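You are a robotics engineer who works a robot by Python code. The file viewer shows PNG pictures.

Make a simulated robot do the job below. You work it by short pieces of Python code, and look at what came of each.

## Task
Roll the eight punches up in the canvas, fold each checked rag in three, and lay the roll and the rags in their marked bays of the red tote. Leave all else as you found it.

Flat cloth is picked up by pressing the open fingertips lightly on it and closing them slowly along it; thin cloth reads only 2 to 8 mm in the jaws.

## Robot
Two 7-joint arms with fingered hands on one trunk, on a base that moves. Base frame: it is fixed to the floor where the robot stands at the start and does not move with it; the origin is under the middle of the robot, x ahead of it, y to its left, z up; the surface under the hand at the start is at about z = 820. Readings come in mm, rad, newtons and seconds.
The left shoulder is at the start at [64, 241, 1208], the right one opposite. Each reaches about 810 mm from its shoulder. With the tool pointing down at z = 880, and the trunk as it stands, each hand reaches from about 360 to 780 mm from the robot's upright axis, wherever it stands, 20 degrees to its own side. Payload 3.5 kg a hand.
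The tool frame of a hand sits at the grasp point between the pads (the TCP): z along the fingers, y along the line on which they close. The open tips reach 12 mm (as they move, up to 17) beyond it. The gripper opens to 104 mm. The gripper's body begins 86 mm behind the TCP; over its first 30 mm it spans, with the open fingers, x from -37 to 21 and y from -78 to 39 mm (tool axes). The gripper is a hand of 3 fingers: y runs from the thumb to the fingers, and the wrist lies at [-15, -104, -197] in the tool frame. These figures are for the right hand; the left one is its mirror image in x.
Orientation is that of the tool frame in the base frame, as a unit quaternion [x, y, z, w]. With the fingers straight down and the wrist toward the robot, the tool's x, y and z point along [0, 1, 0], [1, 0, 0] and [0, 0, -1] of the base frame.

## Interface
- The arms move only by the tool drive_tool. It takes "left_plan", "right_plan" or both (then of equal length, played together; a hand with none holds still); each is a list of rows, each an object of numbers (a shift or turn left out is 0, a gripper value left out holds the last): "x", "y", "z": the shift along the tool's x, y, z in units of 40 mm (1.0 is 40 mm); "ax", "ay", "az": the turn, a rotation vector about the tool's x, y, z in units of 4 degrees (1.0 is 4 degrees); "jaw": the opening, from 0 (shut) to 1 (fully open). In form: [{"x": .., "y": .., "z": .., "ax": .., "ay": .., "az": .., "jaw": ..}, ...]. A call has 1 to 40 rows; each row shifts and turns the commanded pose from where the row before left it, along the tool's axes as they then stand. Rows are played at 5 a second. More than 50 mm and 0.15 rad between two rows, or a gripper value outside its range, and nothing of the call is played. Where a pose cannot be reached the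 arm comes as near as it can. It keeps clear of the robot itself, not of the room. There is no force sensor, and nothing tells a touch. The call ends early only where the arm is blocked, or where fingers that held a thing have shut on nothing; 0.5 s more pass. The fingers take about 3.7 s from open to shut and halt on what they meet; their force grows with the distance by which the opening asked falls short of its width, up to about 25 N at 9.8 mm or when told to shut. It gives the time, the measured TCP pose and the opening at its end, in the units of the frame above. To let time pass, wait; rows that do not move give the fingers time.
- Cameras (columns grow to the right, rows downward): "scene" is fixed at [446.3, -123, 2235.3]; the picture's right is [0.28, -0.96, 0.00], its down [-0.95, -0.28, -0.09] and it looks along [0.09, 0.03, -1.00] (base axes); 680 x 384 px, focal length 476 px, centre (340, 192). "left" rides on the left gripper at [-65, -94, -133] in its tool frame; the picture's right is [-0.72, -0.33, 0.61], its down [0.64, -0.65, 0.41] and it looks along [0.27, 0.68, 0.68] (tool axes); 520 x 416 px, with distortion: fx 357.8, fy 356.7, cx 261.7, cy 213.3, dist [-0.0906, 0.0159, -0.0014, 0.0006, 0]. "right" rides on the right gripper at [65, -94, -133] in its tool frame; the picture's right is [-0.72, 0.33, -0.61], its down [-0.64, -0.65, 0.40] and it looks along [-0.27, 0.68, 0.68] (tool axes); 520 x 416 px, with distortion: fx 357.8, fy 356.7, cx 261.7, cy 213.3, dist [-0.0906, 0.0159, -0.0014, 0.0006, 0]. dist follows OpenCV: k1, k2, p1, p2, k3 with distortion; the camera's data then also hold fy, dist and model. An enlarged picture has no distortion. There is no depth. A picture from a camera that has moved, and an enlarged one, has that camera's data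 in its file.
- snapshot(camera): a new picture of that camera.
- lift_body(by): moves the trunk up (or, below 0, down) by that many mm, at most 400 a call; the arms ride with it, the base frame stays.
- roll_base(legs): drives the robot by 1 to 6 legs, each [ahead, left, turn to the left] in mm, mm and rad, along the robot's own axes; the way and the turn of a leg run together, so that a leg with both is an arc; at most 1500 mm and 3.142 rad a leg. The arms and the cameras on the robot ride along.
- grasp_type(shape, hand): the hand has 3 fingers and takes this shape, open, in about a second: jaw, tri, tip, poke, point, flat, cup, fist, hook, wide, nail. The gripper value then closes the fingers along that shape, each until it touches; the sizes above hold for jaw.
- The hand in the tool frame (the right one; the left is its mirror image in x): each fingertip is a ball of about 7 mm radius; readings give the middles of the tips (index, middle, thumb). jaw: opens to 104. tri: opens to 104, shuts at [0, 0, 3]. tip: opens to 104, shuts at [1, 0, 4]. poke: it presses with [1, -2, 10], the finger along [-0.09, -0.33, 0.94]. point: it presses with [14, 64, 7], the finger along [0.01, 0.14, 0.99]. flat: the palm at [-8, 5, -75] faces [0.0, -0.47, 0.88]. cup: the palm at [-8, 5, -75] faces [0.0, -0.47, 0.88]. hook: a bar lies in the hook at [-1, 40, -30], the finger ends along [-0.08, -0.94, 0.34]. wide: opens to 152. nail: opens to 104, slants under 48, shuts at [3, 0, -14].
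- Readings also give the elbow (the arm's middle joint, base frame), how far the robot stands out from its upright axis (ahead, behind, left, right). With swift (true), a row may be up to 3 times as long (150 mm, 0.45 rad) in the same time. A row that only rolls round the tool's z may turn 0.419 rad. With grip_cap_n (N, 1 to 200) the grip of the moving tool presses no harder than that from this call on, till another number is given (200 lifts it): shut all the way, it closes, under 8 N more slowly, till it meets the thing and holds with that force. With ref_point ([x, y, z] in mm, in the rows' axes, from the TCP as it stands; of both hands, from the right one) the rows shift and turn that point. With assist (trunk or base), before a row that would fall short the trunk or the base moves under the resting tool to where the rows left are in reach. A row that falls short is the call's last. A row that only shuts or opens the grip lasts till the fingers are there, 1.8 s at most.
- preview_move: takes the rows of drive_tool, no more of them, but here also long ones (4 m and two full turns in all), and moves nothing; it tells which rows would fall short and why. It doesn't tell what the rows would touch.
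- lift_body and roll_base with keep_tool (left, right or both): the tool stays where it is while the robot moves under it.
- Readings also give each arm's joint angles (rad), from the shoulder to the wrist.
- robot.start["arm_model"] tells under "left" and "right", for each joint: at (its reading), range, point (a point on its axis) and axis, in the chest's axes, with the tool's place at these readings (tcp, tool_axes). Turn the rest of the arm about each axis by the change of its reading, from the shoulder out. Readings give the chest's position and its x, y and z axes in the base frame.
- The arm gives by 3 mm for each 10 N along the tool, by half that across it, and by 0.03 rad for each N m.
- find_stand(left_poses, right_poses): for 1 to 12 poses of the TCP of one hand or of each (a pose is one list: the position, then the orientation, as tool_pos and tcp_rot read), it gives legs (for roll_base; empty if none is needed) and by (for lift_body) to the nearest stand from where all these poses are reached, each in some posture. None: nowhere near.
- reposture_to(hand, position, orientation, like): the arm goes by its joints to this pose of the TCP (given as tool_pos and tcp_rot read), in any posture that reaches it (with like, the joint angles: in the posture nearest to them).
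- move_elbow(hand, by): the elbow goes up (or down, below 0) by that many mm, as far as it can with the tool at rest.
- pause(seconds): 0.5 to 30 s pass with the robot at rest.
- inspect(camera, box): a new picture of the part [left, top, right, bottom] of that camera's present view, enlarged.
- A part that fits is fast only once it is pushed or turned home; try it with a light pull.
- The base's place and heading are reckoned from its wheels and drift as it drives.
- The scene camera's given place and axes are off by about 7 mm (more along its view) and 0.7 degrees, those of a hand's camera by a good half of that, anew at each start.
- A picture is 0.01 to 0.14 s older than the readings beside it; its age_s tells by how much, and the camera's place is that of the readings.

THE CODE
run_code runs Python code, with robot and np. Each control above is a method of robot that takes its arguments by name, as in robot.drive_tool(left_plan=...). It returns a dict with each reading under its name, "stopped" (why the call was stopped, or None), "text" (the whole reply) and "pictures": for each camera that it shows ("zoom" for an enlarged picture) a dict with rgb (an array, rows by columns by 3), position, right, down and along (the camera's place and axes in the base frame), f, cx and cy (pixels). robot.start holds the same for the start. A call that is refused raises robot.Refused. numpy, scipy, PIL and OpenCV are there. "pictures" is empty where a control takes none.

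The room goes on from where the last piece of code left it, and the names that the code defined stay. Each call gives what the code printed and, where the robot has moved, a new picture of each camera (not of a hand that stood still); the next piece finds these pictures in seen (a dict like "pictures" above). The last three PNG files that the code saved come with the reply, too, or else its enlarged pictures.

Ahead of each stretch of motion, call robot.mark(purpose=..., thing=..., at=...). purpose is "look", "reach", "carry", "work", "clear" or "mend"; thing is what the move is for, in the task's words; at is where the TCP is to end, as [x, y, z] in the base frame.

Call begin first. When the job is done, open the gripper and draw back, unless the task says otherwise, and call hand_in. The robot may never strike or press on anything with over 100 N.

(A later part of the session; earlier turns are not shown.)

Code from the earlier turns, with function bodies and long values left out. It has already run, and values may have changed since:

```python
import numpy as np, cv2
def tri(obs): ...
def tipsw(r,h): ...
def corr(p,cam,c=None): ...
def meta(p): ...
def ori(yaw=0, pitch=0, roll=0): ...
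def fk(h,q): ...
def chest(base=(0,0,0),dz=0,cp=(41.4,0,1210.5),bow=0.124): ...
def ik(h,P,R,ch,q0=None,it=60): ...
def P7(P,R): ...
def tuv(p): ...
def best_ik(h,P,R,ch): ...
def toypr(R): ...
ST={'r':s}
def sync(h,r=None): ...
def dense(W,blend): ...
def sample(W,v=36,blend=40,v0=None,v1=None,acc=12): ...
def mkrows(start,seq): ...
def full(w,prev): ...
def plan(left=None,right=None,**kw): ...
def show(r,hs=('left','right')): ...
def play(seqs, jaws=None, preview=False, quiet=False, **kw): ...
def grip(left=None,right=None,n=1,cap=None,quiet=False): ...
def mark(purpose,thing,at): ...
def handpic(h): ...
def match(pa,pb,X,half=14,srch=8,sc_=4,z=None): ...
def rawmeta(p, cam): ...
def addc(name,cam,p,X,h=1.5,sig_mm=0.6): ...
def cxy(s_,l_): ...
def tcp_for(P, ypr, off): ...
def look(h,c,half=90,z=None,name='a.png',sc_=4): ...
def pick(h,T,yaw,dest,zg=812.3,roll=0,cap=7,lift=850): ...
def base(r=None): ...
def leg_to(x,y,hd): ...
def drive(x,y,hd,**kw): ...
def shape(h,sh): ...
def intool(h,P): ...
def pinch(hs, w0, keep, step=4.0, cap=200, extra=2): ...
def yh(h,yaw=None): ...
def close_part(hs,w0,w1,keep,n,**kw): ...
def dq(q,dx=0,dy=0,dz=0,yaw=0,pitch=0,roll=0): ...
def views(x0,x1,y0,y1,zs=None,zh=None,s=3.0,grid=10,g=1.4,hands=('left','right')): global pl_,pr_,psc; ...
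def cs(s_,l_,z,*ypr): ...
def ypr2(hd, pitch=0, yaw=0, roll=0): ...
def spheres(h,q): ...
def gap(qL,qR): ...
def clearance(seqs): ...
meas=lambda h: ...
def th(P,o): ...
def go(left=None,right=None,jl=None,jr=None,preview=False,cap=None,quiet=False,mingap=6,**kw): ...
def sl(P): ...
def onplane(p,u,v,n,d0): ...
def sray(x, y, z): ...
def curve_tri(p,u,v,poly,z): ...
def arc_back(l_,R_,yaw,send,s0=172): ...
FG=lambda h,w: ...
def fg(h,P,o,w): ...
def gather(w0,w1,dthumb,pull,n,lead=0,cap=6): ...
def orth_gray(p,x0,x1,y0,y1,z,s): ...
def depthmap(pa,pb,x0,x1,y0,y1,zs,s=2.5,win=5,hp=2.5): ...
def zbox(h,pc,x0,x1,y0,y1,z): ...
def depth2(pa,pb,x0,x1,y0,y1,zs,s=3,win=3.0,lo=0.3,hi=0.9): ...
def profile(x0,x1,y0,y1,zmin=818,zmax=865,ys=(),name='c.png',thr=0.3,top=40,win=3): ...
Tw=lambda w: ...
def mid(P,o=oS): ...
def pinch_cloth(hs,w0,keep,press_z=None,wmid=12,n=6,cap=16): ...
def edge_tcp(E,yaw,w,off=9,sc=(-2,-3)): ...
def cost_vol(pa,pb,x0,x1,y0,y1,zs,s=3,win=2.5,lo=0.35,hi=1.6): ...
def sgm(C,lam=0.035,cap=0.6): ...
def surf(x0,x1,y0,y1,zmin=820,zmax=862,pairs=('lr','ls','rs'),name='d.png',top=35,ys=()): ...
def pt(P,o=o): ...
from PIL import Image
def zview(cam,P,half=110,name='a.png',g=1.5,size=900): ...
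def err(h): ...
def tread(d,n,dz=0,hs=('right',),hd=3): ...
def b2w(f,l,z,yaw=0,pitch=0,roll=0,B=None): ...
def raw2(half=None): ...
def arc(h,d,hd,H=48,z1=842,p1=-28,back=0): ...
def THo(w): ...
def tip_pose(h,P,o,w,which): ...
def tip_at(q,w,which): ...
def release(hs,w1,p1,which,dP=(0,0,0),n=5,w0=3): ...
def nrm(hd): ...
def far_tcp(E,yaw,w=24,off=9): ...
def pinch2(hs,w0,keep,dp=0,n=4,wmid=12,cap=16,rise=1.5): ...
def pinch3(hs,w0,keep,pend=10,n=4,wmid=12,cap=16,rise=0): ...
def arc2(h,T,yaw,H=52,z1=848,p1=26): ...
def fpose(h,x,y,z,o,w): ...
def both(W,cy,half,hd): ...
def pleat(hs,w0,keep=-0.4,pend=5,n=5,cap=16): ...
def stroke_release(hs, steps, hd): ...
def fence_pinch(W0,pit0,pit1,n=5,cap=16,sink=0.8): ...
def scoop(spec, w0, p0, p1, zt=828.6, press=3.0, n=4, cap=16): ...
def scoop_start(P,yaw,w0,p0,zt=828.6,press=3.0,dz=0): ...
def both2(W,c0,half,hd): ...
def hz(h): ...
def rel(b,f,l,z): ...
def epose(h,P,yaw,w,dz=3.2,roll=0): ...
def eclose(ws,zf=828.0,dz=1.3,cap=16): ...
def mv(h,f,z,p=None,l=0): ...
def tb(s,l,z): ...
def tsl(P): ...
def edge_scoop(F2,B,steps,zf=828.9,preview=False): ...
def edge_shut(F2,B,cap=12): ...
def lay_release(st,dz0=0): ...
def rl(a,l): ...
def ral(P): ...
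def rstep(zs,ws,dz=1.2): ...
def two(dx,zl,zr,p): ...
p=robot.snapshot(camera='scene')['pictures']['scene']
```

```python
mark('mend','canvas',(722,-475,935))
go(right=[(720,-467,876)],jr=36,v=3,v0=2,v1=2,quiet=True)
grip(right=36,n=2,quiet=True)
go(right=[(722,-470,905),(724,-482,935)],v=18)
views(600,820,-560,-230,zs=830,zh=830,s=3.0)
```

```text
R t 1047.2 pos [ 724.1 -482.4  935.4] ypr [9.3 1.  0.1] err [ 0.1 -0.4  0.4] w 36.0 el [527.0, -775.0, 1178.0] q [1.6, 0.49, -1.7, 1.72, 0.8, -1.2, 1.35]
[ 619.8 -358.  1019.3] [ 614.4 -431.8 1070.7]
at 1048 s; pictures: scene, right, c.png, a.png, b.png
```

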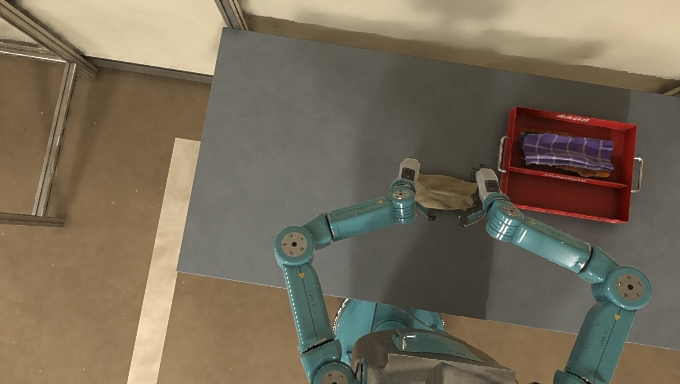

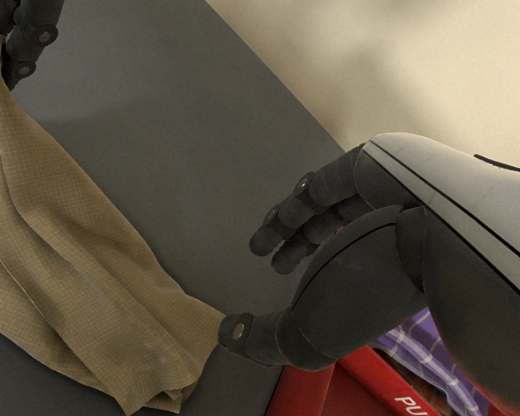

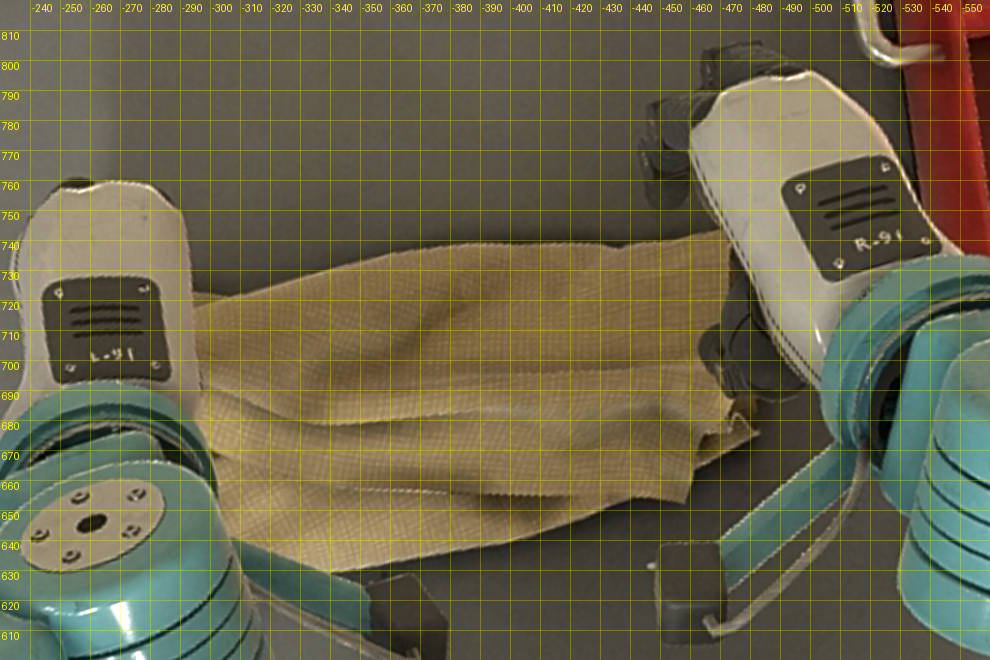

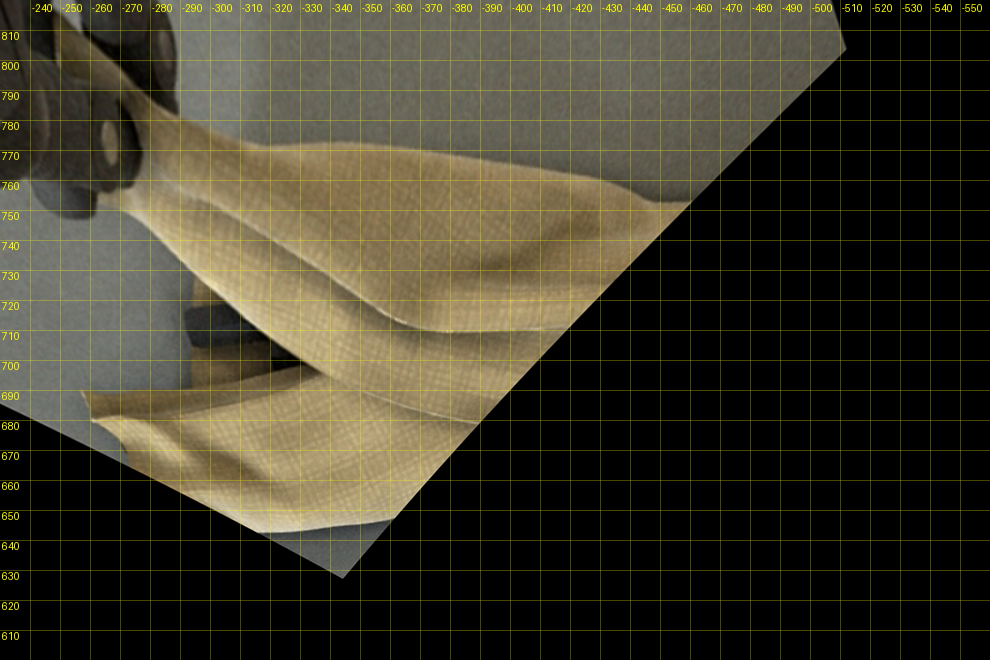

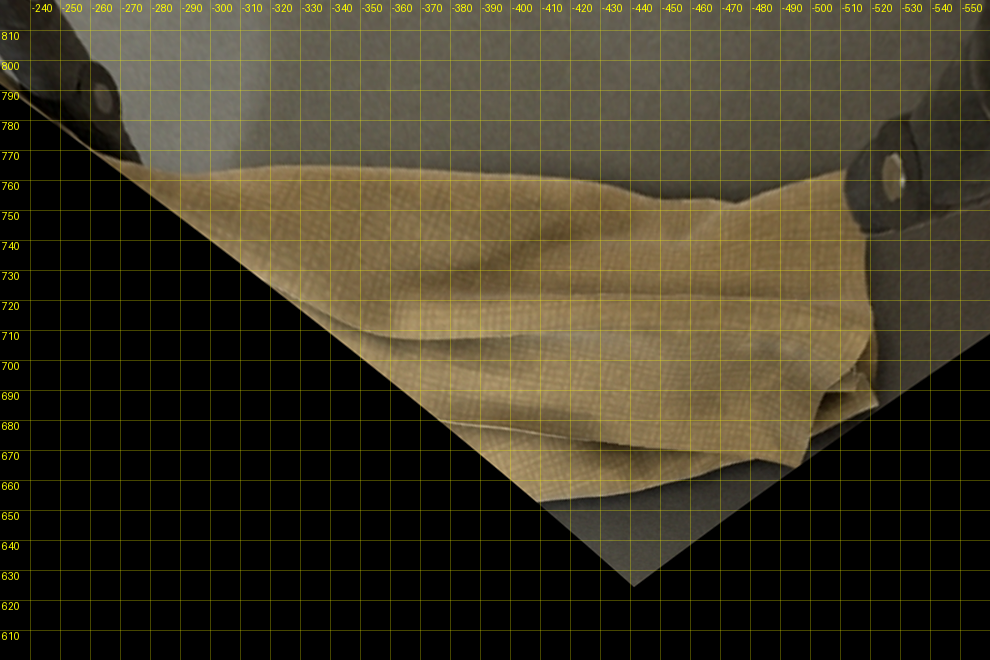

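```python
mark('mend','canvas',(775,-290,928))
go(left=[(740,-293,915,1,1,0),(775,-290,928,3,1,0)],v=16)
views(600,820,-560,-230,zs=830,zh=830,s=3.0)
```

```text
L t 1049.2 pos [ 775.  -290.8  929.3] ypr [2.9 1.1 0.2] err [ 0.  -0.8  1.3] w 0.0 el [472.0, -83.0, 1154.0] q [1.5, 0.41, -1.55, 1.4, 0.82, -1.13, 1.11]
[ 682.8 -360.2 1060. ] [ 614.3 -431.7 1070.7]
at 1050 s; pictures: scene, left, c.png, a.png, b.png
```

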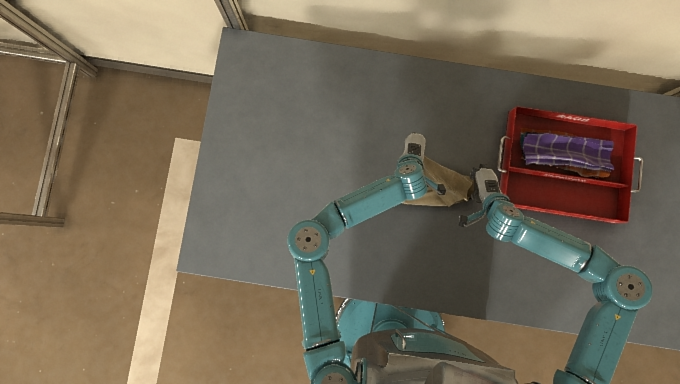

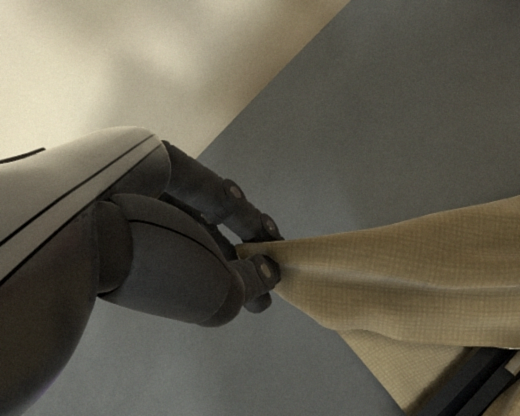

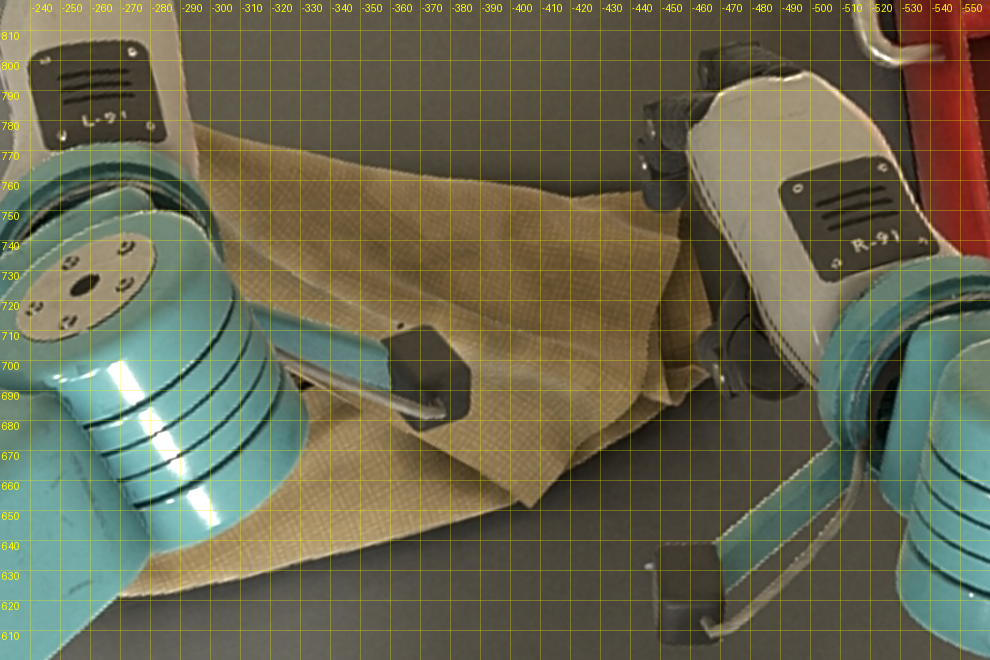

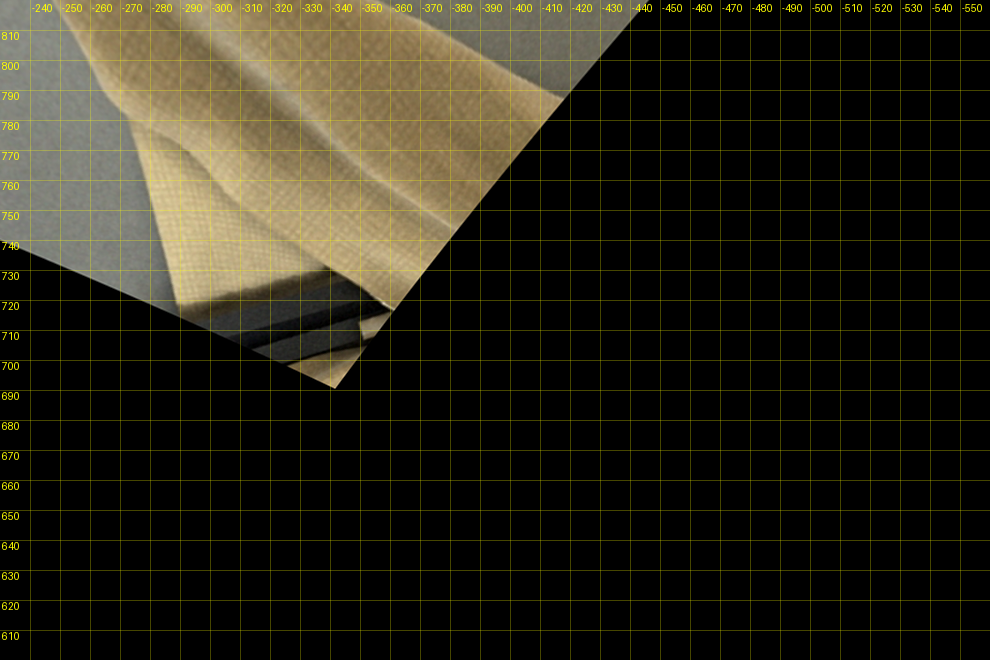

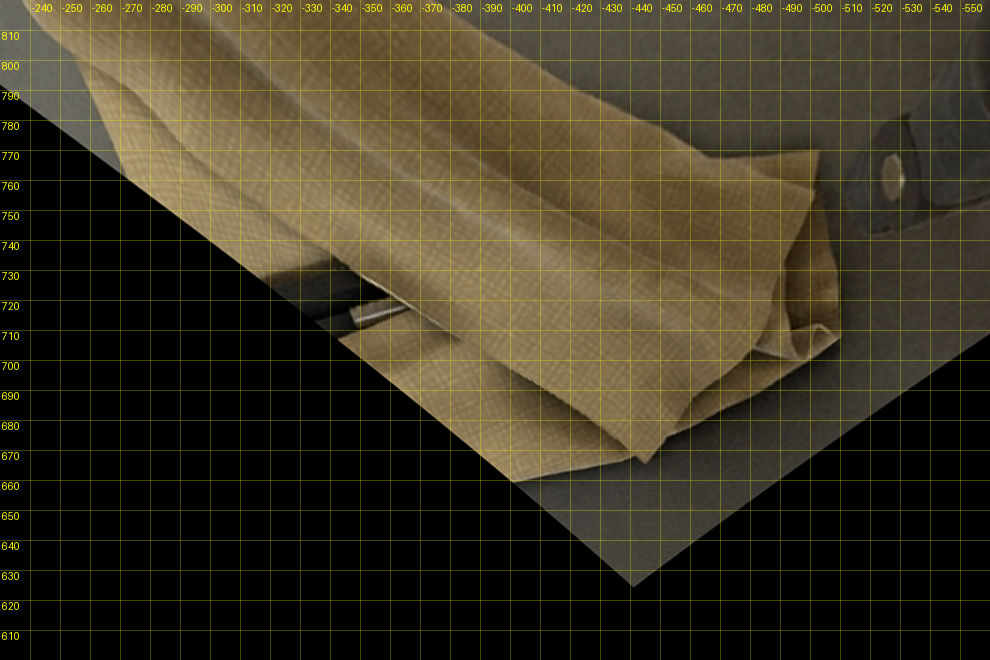

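```python
mark('mend','canvas',(880,-268,850))
b=base(); n_=nrm(b[2])
drive(b[0]+55*n_[0],b[1]+55*n_[1],b[2])
views(620,940,-560,-200,zs=830,zh=830,s=2.6)
```

```text
base [ 212.5 -442.2    5.2] uv [-129.1 -226.1] chest [253.8, -438.7, 1210.2]
L t 1051.0 pos [ 828.8 -286.6  929.9] ypr [2.9 1.1 0.2] err [0. 0. 0.] w 0.0 el [526.0, -78.0, 1154.0] q [1.5, 0.41, -1.55, 1.4, 0.82, -1.13, 1.11]
R t 1051.0 pos [ 777.8 -477.4  935.4] ypr [9.3 1.  0.1] err [0. 0. 0.] w 36.0 el [582.0, -769.0, 1182.0] q [1.62, 0.49, -1.72, 1.72, 0.82, -1.19, 1.36]
[ 737.2 -355.8 1060.2] [ 668.8 -427.3 1070.6]
at 1052 s; pictures: scene, right, left, c.png, a.png, b.png
```

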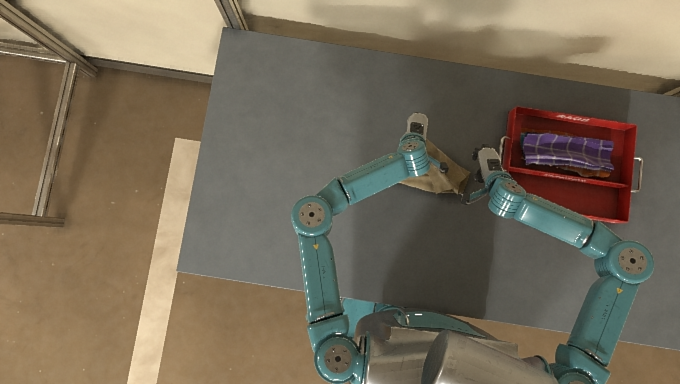

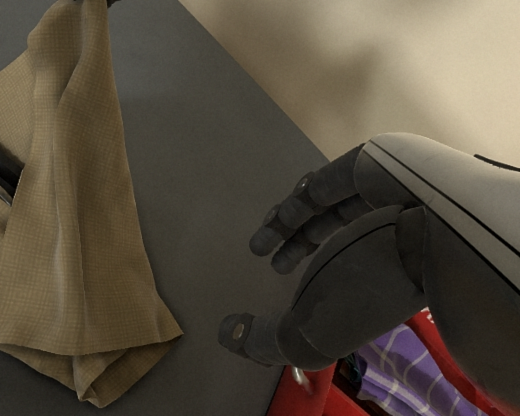

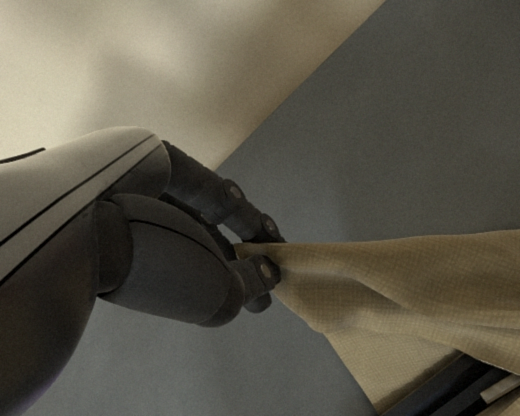

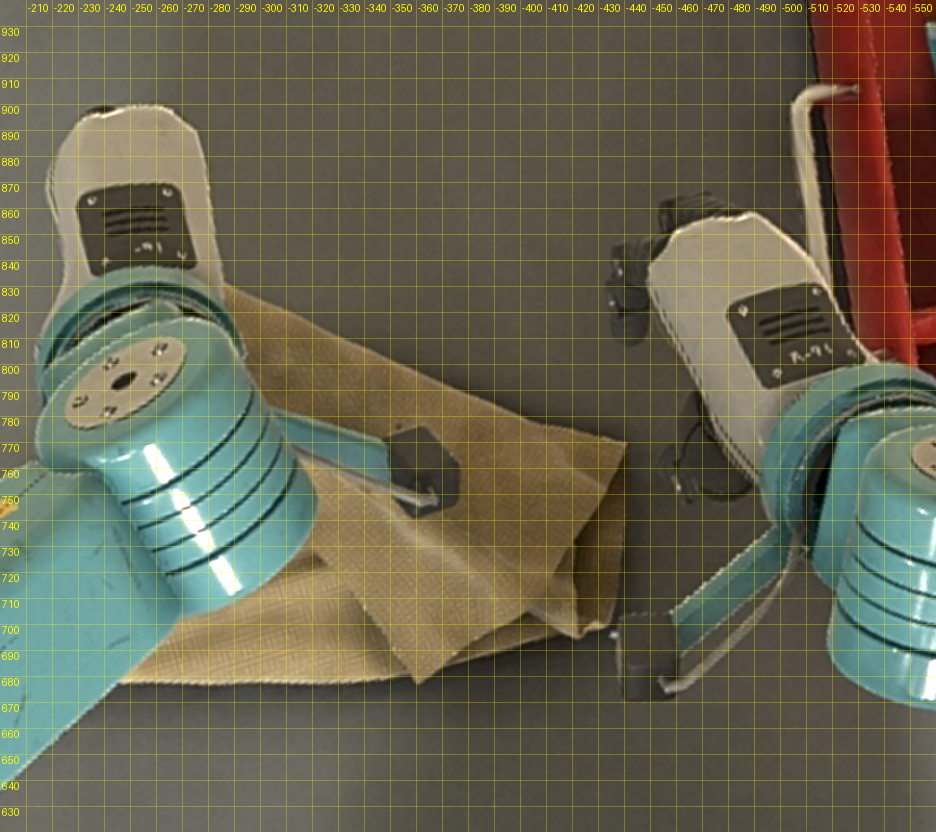

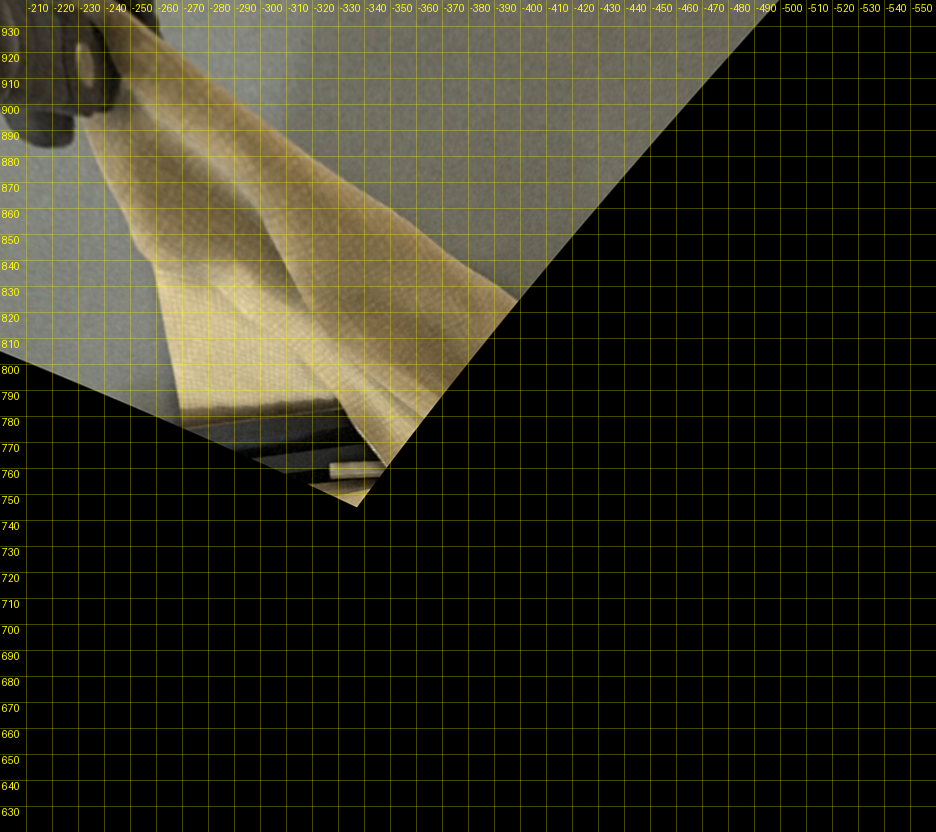

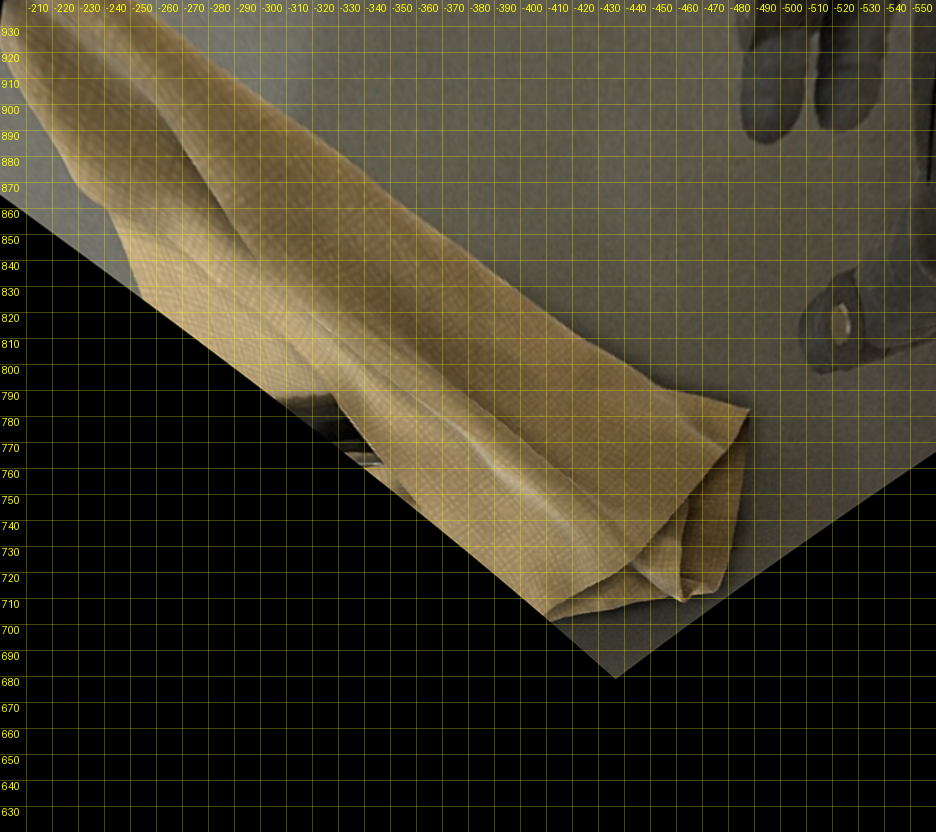

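```python
mark('mend','canvas',(882,-272,843))
go(left=[(862,-278,890,4,1,0),(882,-272,843,5,1,0)],v=18,quiet=True)
grip(left=34,n=2,quiet=True)
mark('mend','canvas',(790,-270,930))
go(left=[(882,-266,885),(790,-265,935,0,1,0)],v=26)
views(640,960,-540,-200,zs=830,zh=830,s=2.7)
```

```text
L t 1056.8 pos [ 790.4 -264.8  935. ] ypr [ 0.2  1.1 -0. ] err [0.4 0.2 0. ] w 35.6 el [504.0, -35.0, 1156.0] q [1.5, 0.57, -1.55, 1.64, 0.8, -1.16, 1.13]
[ 694.5 -329.  1065.6] [ 668.9 -427.3 1070.6]
at 1057 s; pictures: scene, left, c.png, a.png, b.png
```

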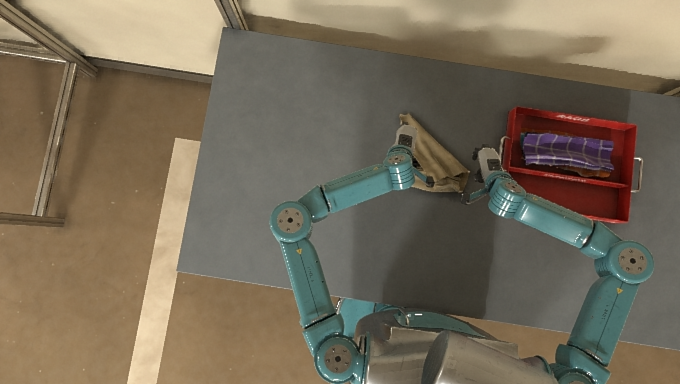

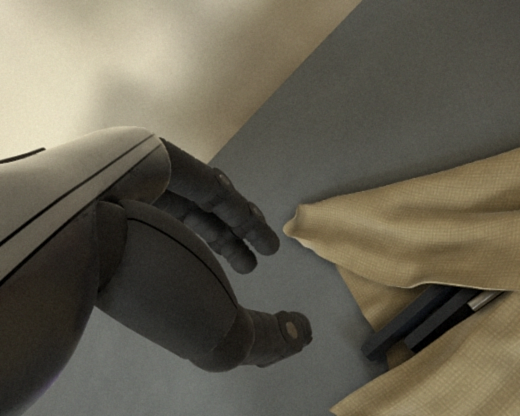

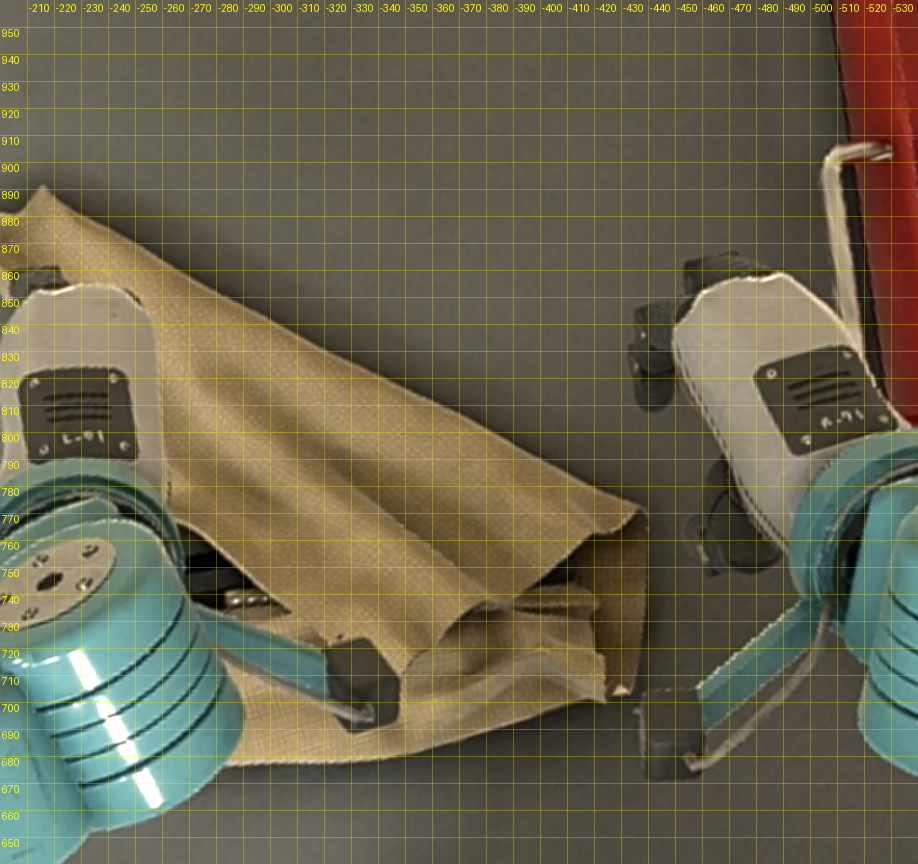

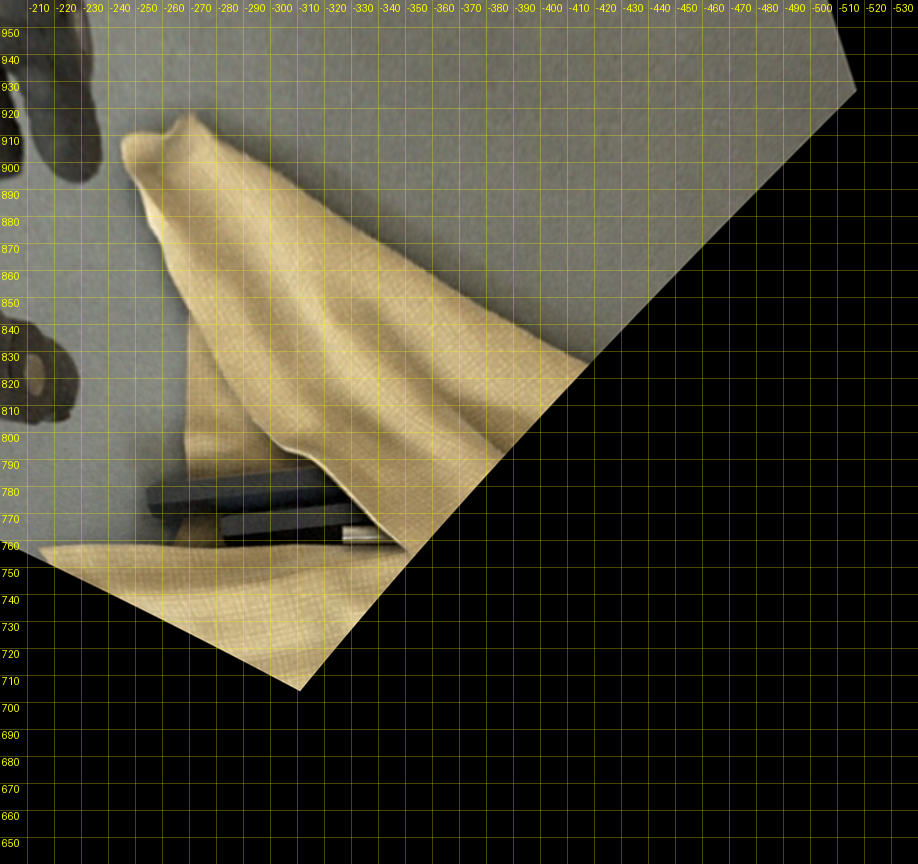

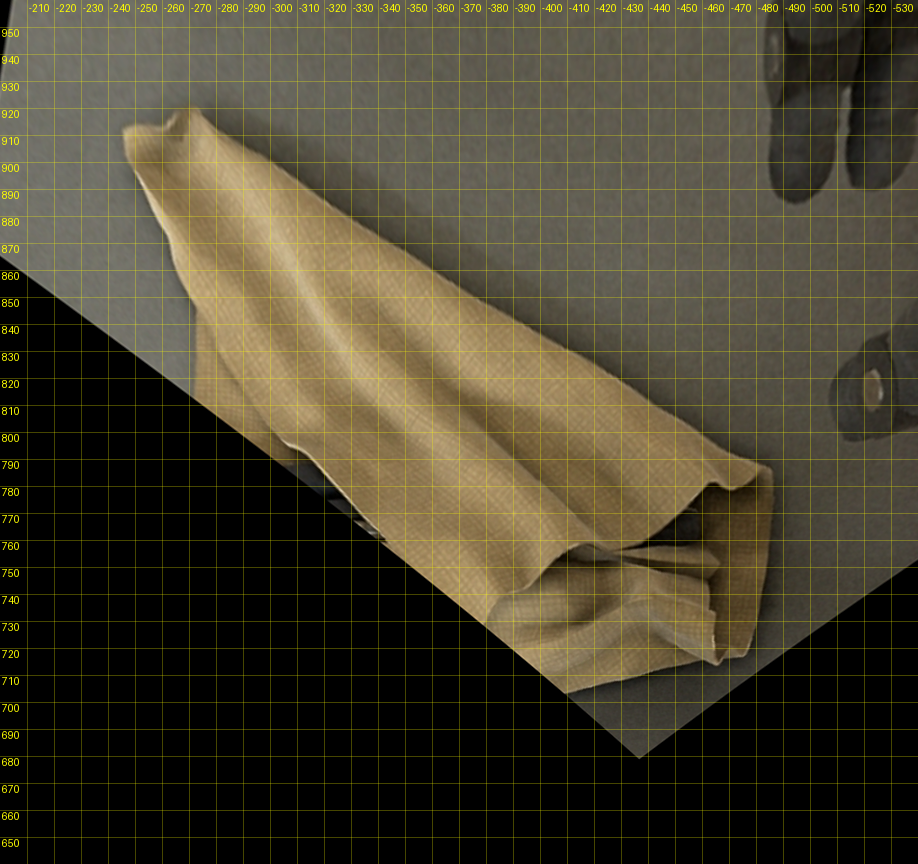

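```python
zr=zview('right',(750,-410,845),half=110,name='b.png',g=1.8)
zs=zview('scene',(750,-350,840),half=50,name='c.png',g=1.3)
zl=zview('left',(790,-320,840),half=110,name='a.png',g=1.6)
```

```text
right [0, np.float64(192.6524284198265), np.float64(181.7624004323071), np.float64(368.6524284198265)] (417, 520, 3) 1.7307692307692308
scene [np.float64(389.6828418929623), np.float64(128.91876591829933), np.float64(489.6828418929623), np.float64(208.91876591829933)] (384, 680, 3) 1.3235294117647058
left [np.float64(317.23228856045205), np.float64(185.61663158017234), 520, np.float64(361.61663158017234)] (417, 520, 3) 1.7307692307692308
at 1057 s; pictures: b.png, c.png, a.png
```

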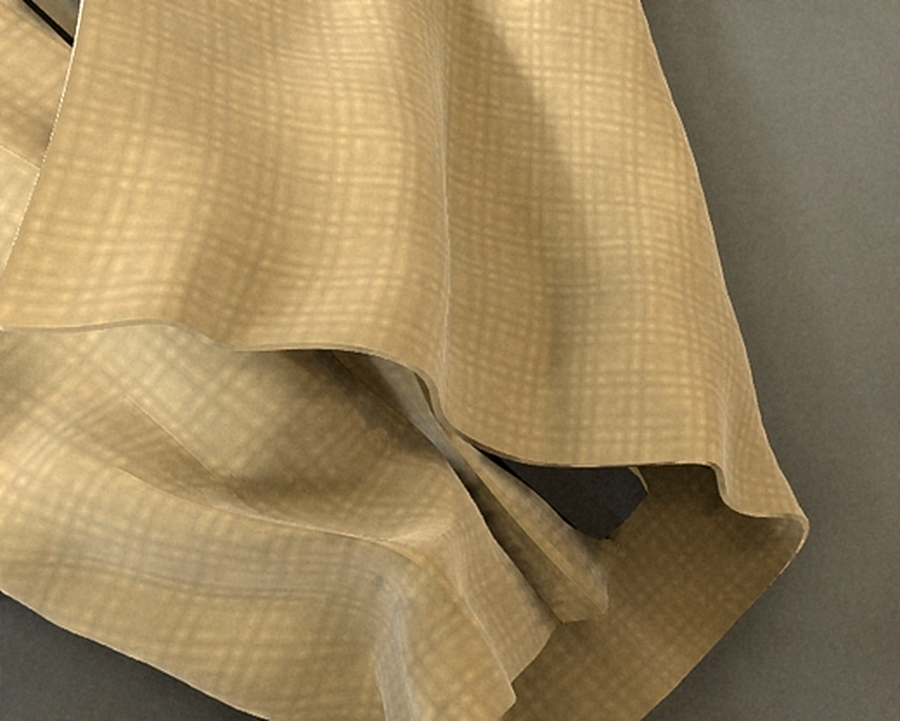

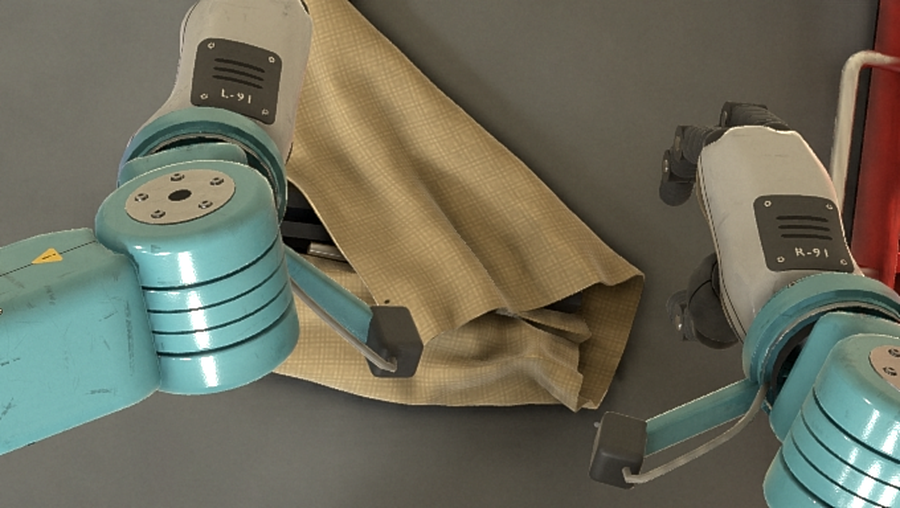

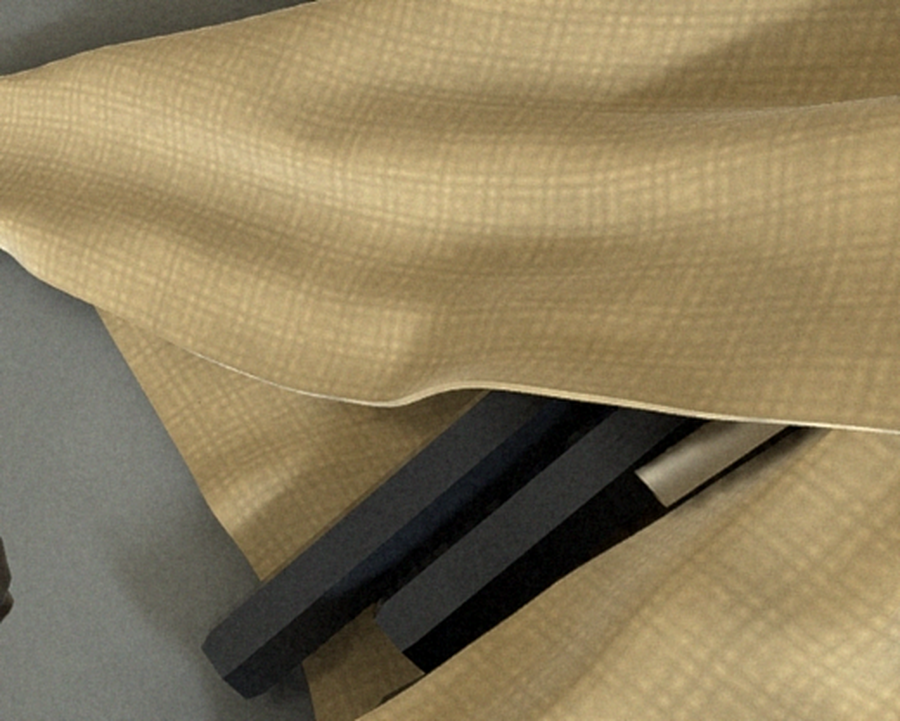

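```python
mark('mend','canvas',(745,-395,848))
pA=corr(robot.snapshot(camera='right')['pictures']['right'],'right')
go(left=[(770,-205,935,-5,1,0)],right=[(735,-402,895,36,8,0)],jr=30,v=24)
views(660,900,-520,-240,zs=835,zh=842,s=3.2)
zr2=zview('right',(750,-400,845),half=90,name='a.png',g=1.8)
```

```text
L t 1058.7 pos [ 770.8 -203.8  934.7] ypr [-5.1  1.1 -0. ] err [ 0.8  1.2 -0.3] w 35.6 el [464.0, 15.0, 1158.0] q [1.48, 0.78, -1.53, 1.74, 0.87, -1.04, 0.95]
R t 1058.7 pos [ 735.7 -401.1  894.5] ypr [36.   7.8  0. ] err [ 0.7  0.9 -0.5] w 29.2 el [583.0, -754.0, 1152.0] q [1.52, 0.44, -1.79, 1.77, 0.61, -0.88, 1.2]
[ 669.7 -258.7 1065.4] [ 602.8 -414.4 1017. ]
right [np.float64(130.8350584273225), np.float64(235.2837850962817), np.float64(310.8350584273225), np.float64(379.2837850962817)] (417, 520, 3) 1.7307692307692308
at 1059 s; pictures: scene, right, left, c.png, b.png, a.png
```

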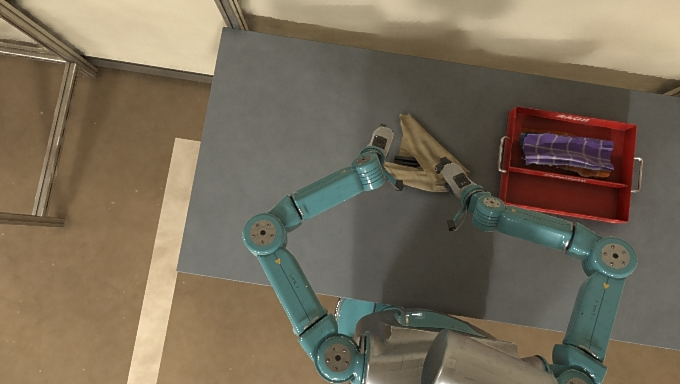

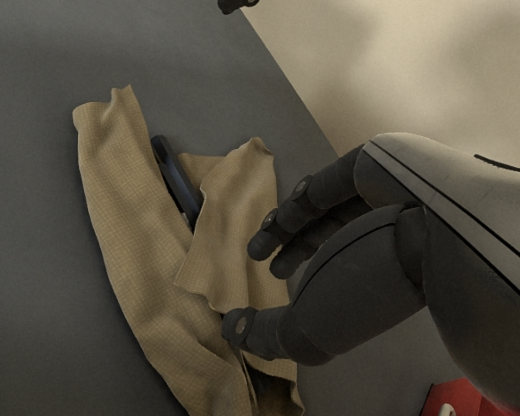

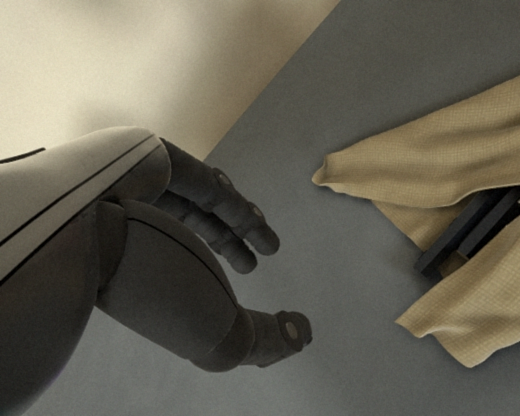

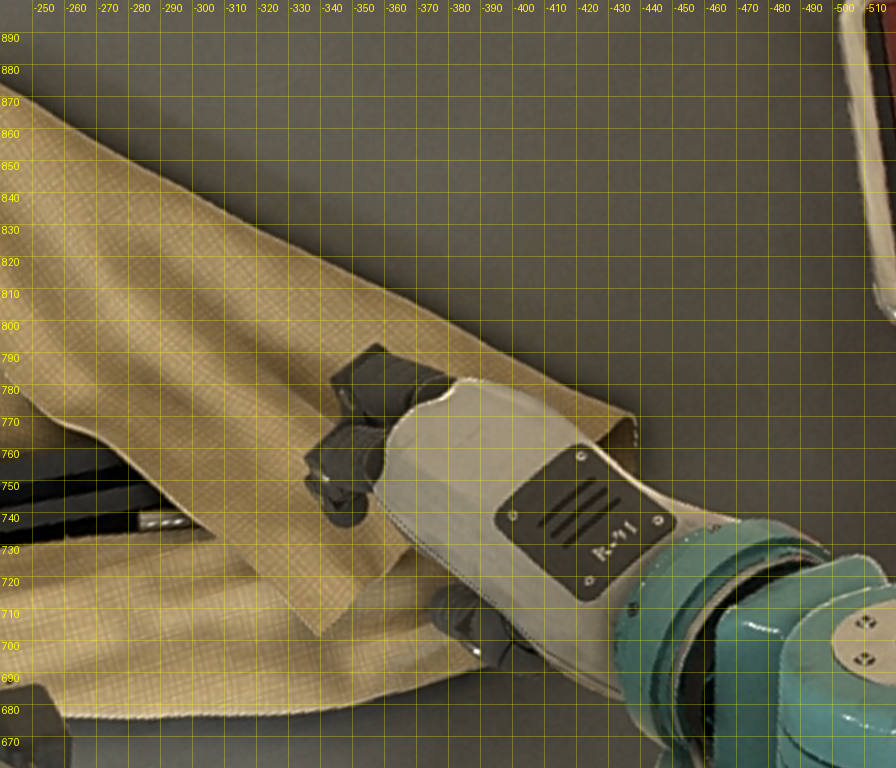

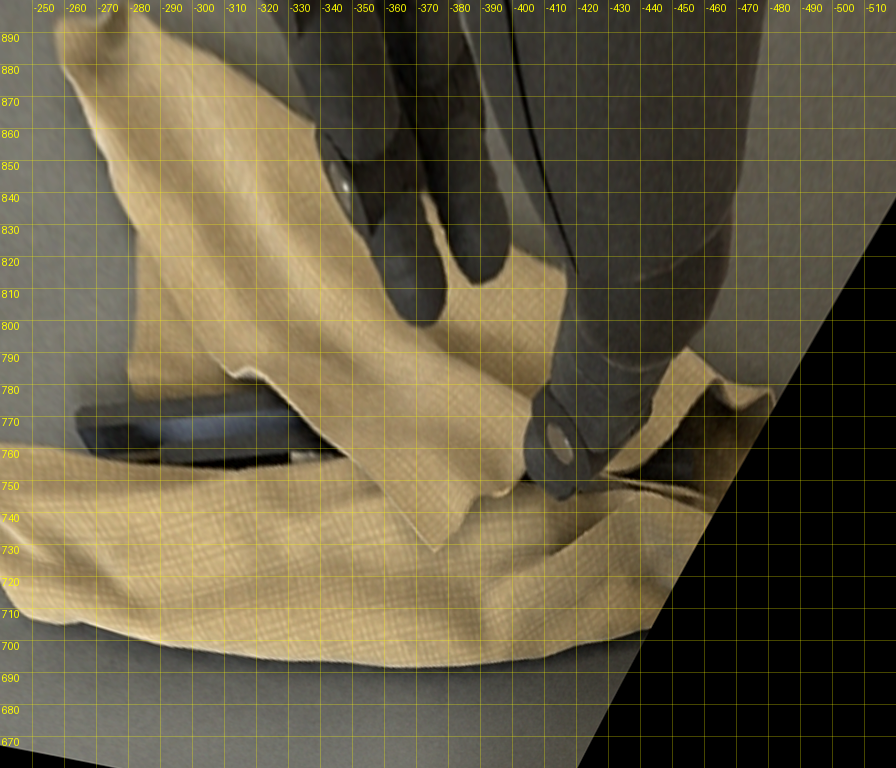

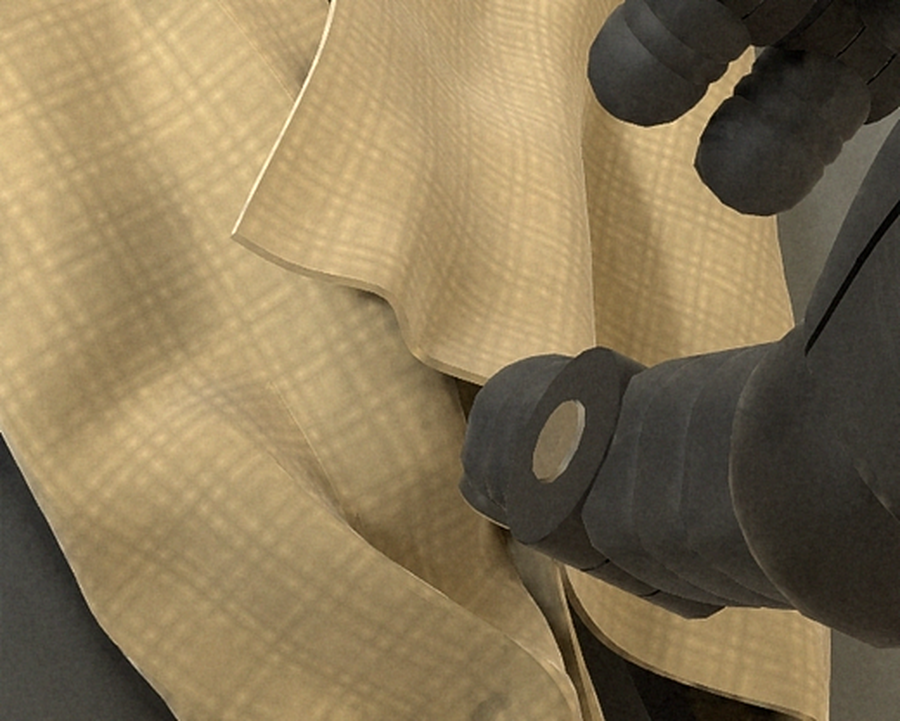

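```python
s_=900/520
def T2(z1,u1,z2,u2): 
    return tri(z1,np.array(u1)/s_,z2,np.array(u2)/s_)
try:
    print(T2(zr,(170,321),zr2,(388,293)), T2(zr,(228,348),zr2,(420,358)), T2(zr,(0,328),zr2,(280,260)))
except Exception as e: print(e)
print(np.round(tipsw(ST['r'],'right'),1))
```

```text
tri() takes 1 positional argument but 4 were given
[[ 750.2 -383.6  892.9]
 [ 759.5 -396.7  895.4]
 [ 717.6 -414.5  888.4]]
at 1059 s; pictures: none, as the robot has not moved
```

```python
def T2(z1,u1,z2,u2,s=900/520): 
    X,e=tri([(z1,u1[0]/s,u1[1]/s),(z2,u2[0]/s,u2[1]/s)]); return np.round(X,1),e
print(T2(zr,(170,321),zr2,(388,293)), T2(zr,(228,348),zr2,(420,358)), T2(zr,(0,328),zr2,(280,260)), T2(zr,(237,497),zr2,(352,522)))
```

```text
(array([ 731.1, -392. ,  859.9]), [0.1, 0.1]) (array([ 734.5, -399.3,  856.3]), [0.3, 0.3]) (array([ 716.6, -383.3,  864.2]), [1.6, 1.6]) (array([ 725. , -413.5,  844.9]), [1.0, 1.0])
at 1059 s; pictures: none, as the robot has not moved
```

```python
n_=nrm(36); E=np.array([732,-394.])
go(right=[(*(E+n_*0),872,36,14,0),(*(E+n_*3),859,36,15,0),(*(E+n_*12),858,36,15,0)],v=10,blend=6,v1=3,quiet=True)
close_part(['right'],30,12,{'right':0},3,quiet=True,grip_cap_n=16)
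grip(right=0,n=2,cap=16)
go(right=[(*(E+n_*14),878,30,12,0)],v=8)
print(ST['r']['right_fingertips'])
zr3=zview('right',ST['r']['right_tool_pos'],half=110,name='a.png',g=1.8)
```

```text
[[5.2, 8.5, 2.1], [-11.0, 10.7, 1.6], [0.5, -4.8, 0.1]]
R t 1063.0 pos [ 741.8 -387.   857.9] ypr [36.1 14.7 -0.3] err [ 0.1 -0.1 -0.1] w 9.2 el [573.0, -748.0, 1110.0] q [1.37, 0.41, -1.78, 1.7, 0.3, -0.82, 1.32]
R t 1064.5 pos [ 743.8 -385.5  877.7] ypr [29.8 12.3  0.2] err [ 0.5  0.3 -0.3] w 4.8 el [579.0, -737.0, 1119.0] q [1.4, 0.38, -1.74, 1.73, 0.39, -0.97, 1.34]
[[5.4, 7.2, 3.6], [-10.9, 8.4, 3.2], [1.1, -4.8, 0.5]]
right [np.float64(147.86114909816752), np.float64(196.3784568102535), np.float64(367.8611490981675), np.float64(372.3784568102535)] (417, 520, 3) 1.7307692307692308
at 1065 s; pictures: scene, right, a.png
```

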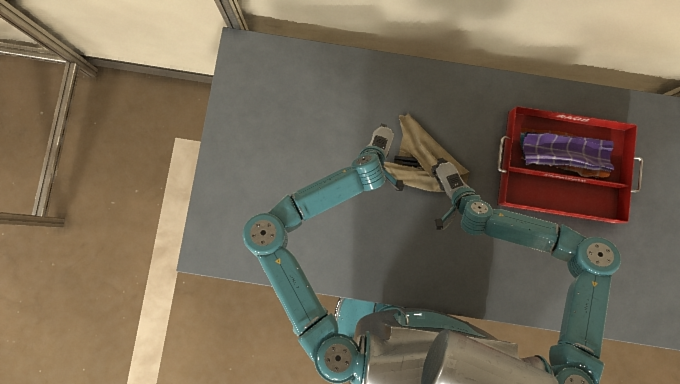

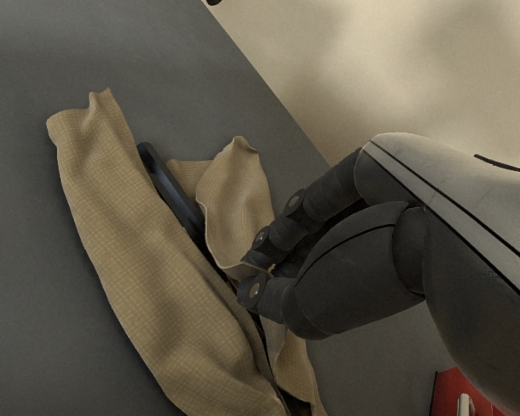

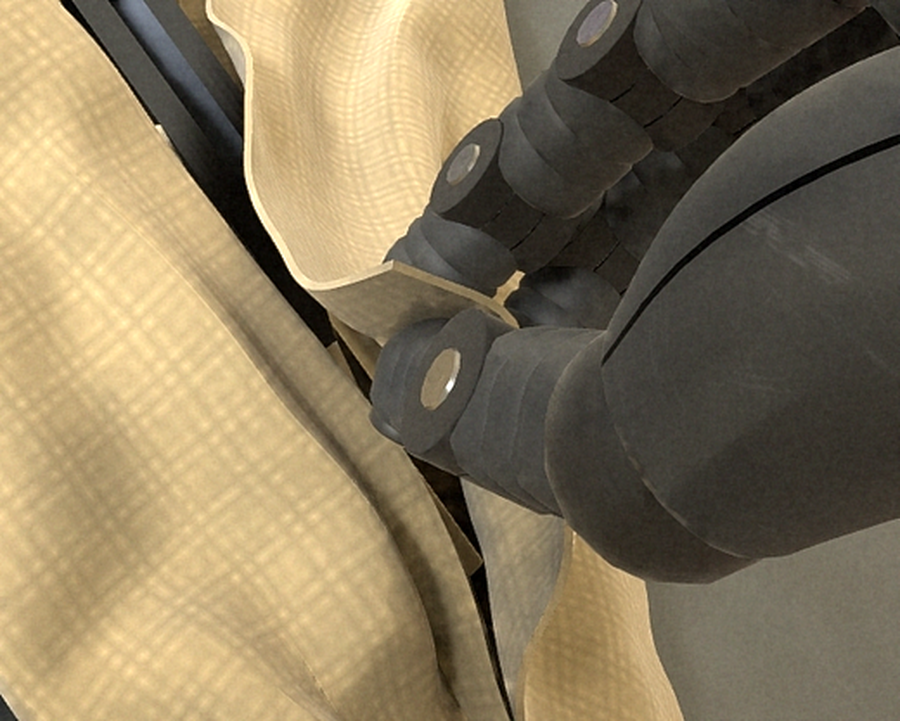

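```python
mark('mend','canvas',(893,-476,846))
go(right=[(770,-405,900,24,12,0),(835,-445,900,15,14,0),(893,-476,846,10,16,0)],v=22)
views(660,960,-540,-200,zs=828,zh=828,s=2.7)
```

```text
R t 1067.2 pos [ 894.  -476.4  845.7] ypr [ 9.9 15.9  0.2] err [ 1.  -0.4 -0.3] w 0.0 el [576.0, -720.0, 1104.0] q [1.35, 0.32, -1.69, 1.16, 0.37, -0.77, 1.38]
[ 669.6 -259.4 1065.6] [ 752.8 -432.9  951.2]
at 1067 s; pictures: scene, right, c.png, a.png, b.png
```

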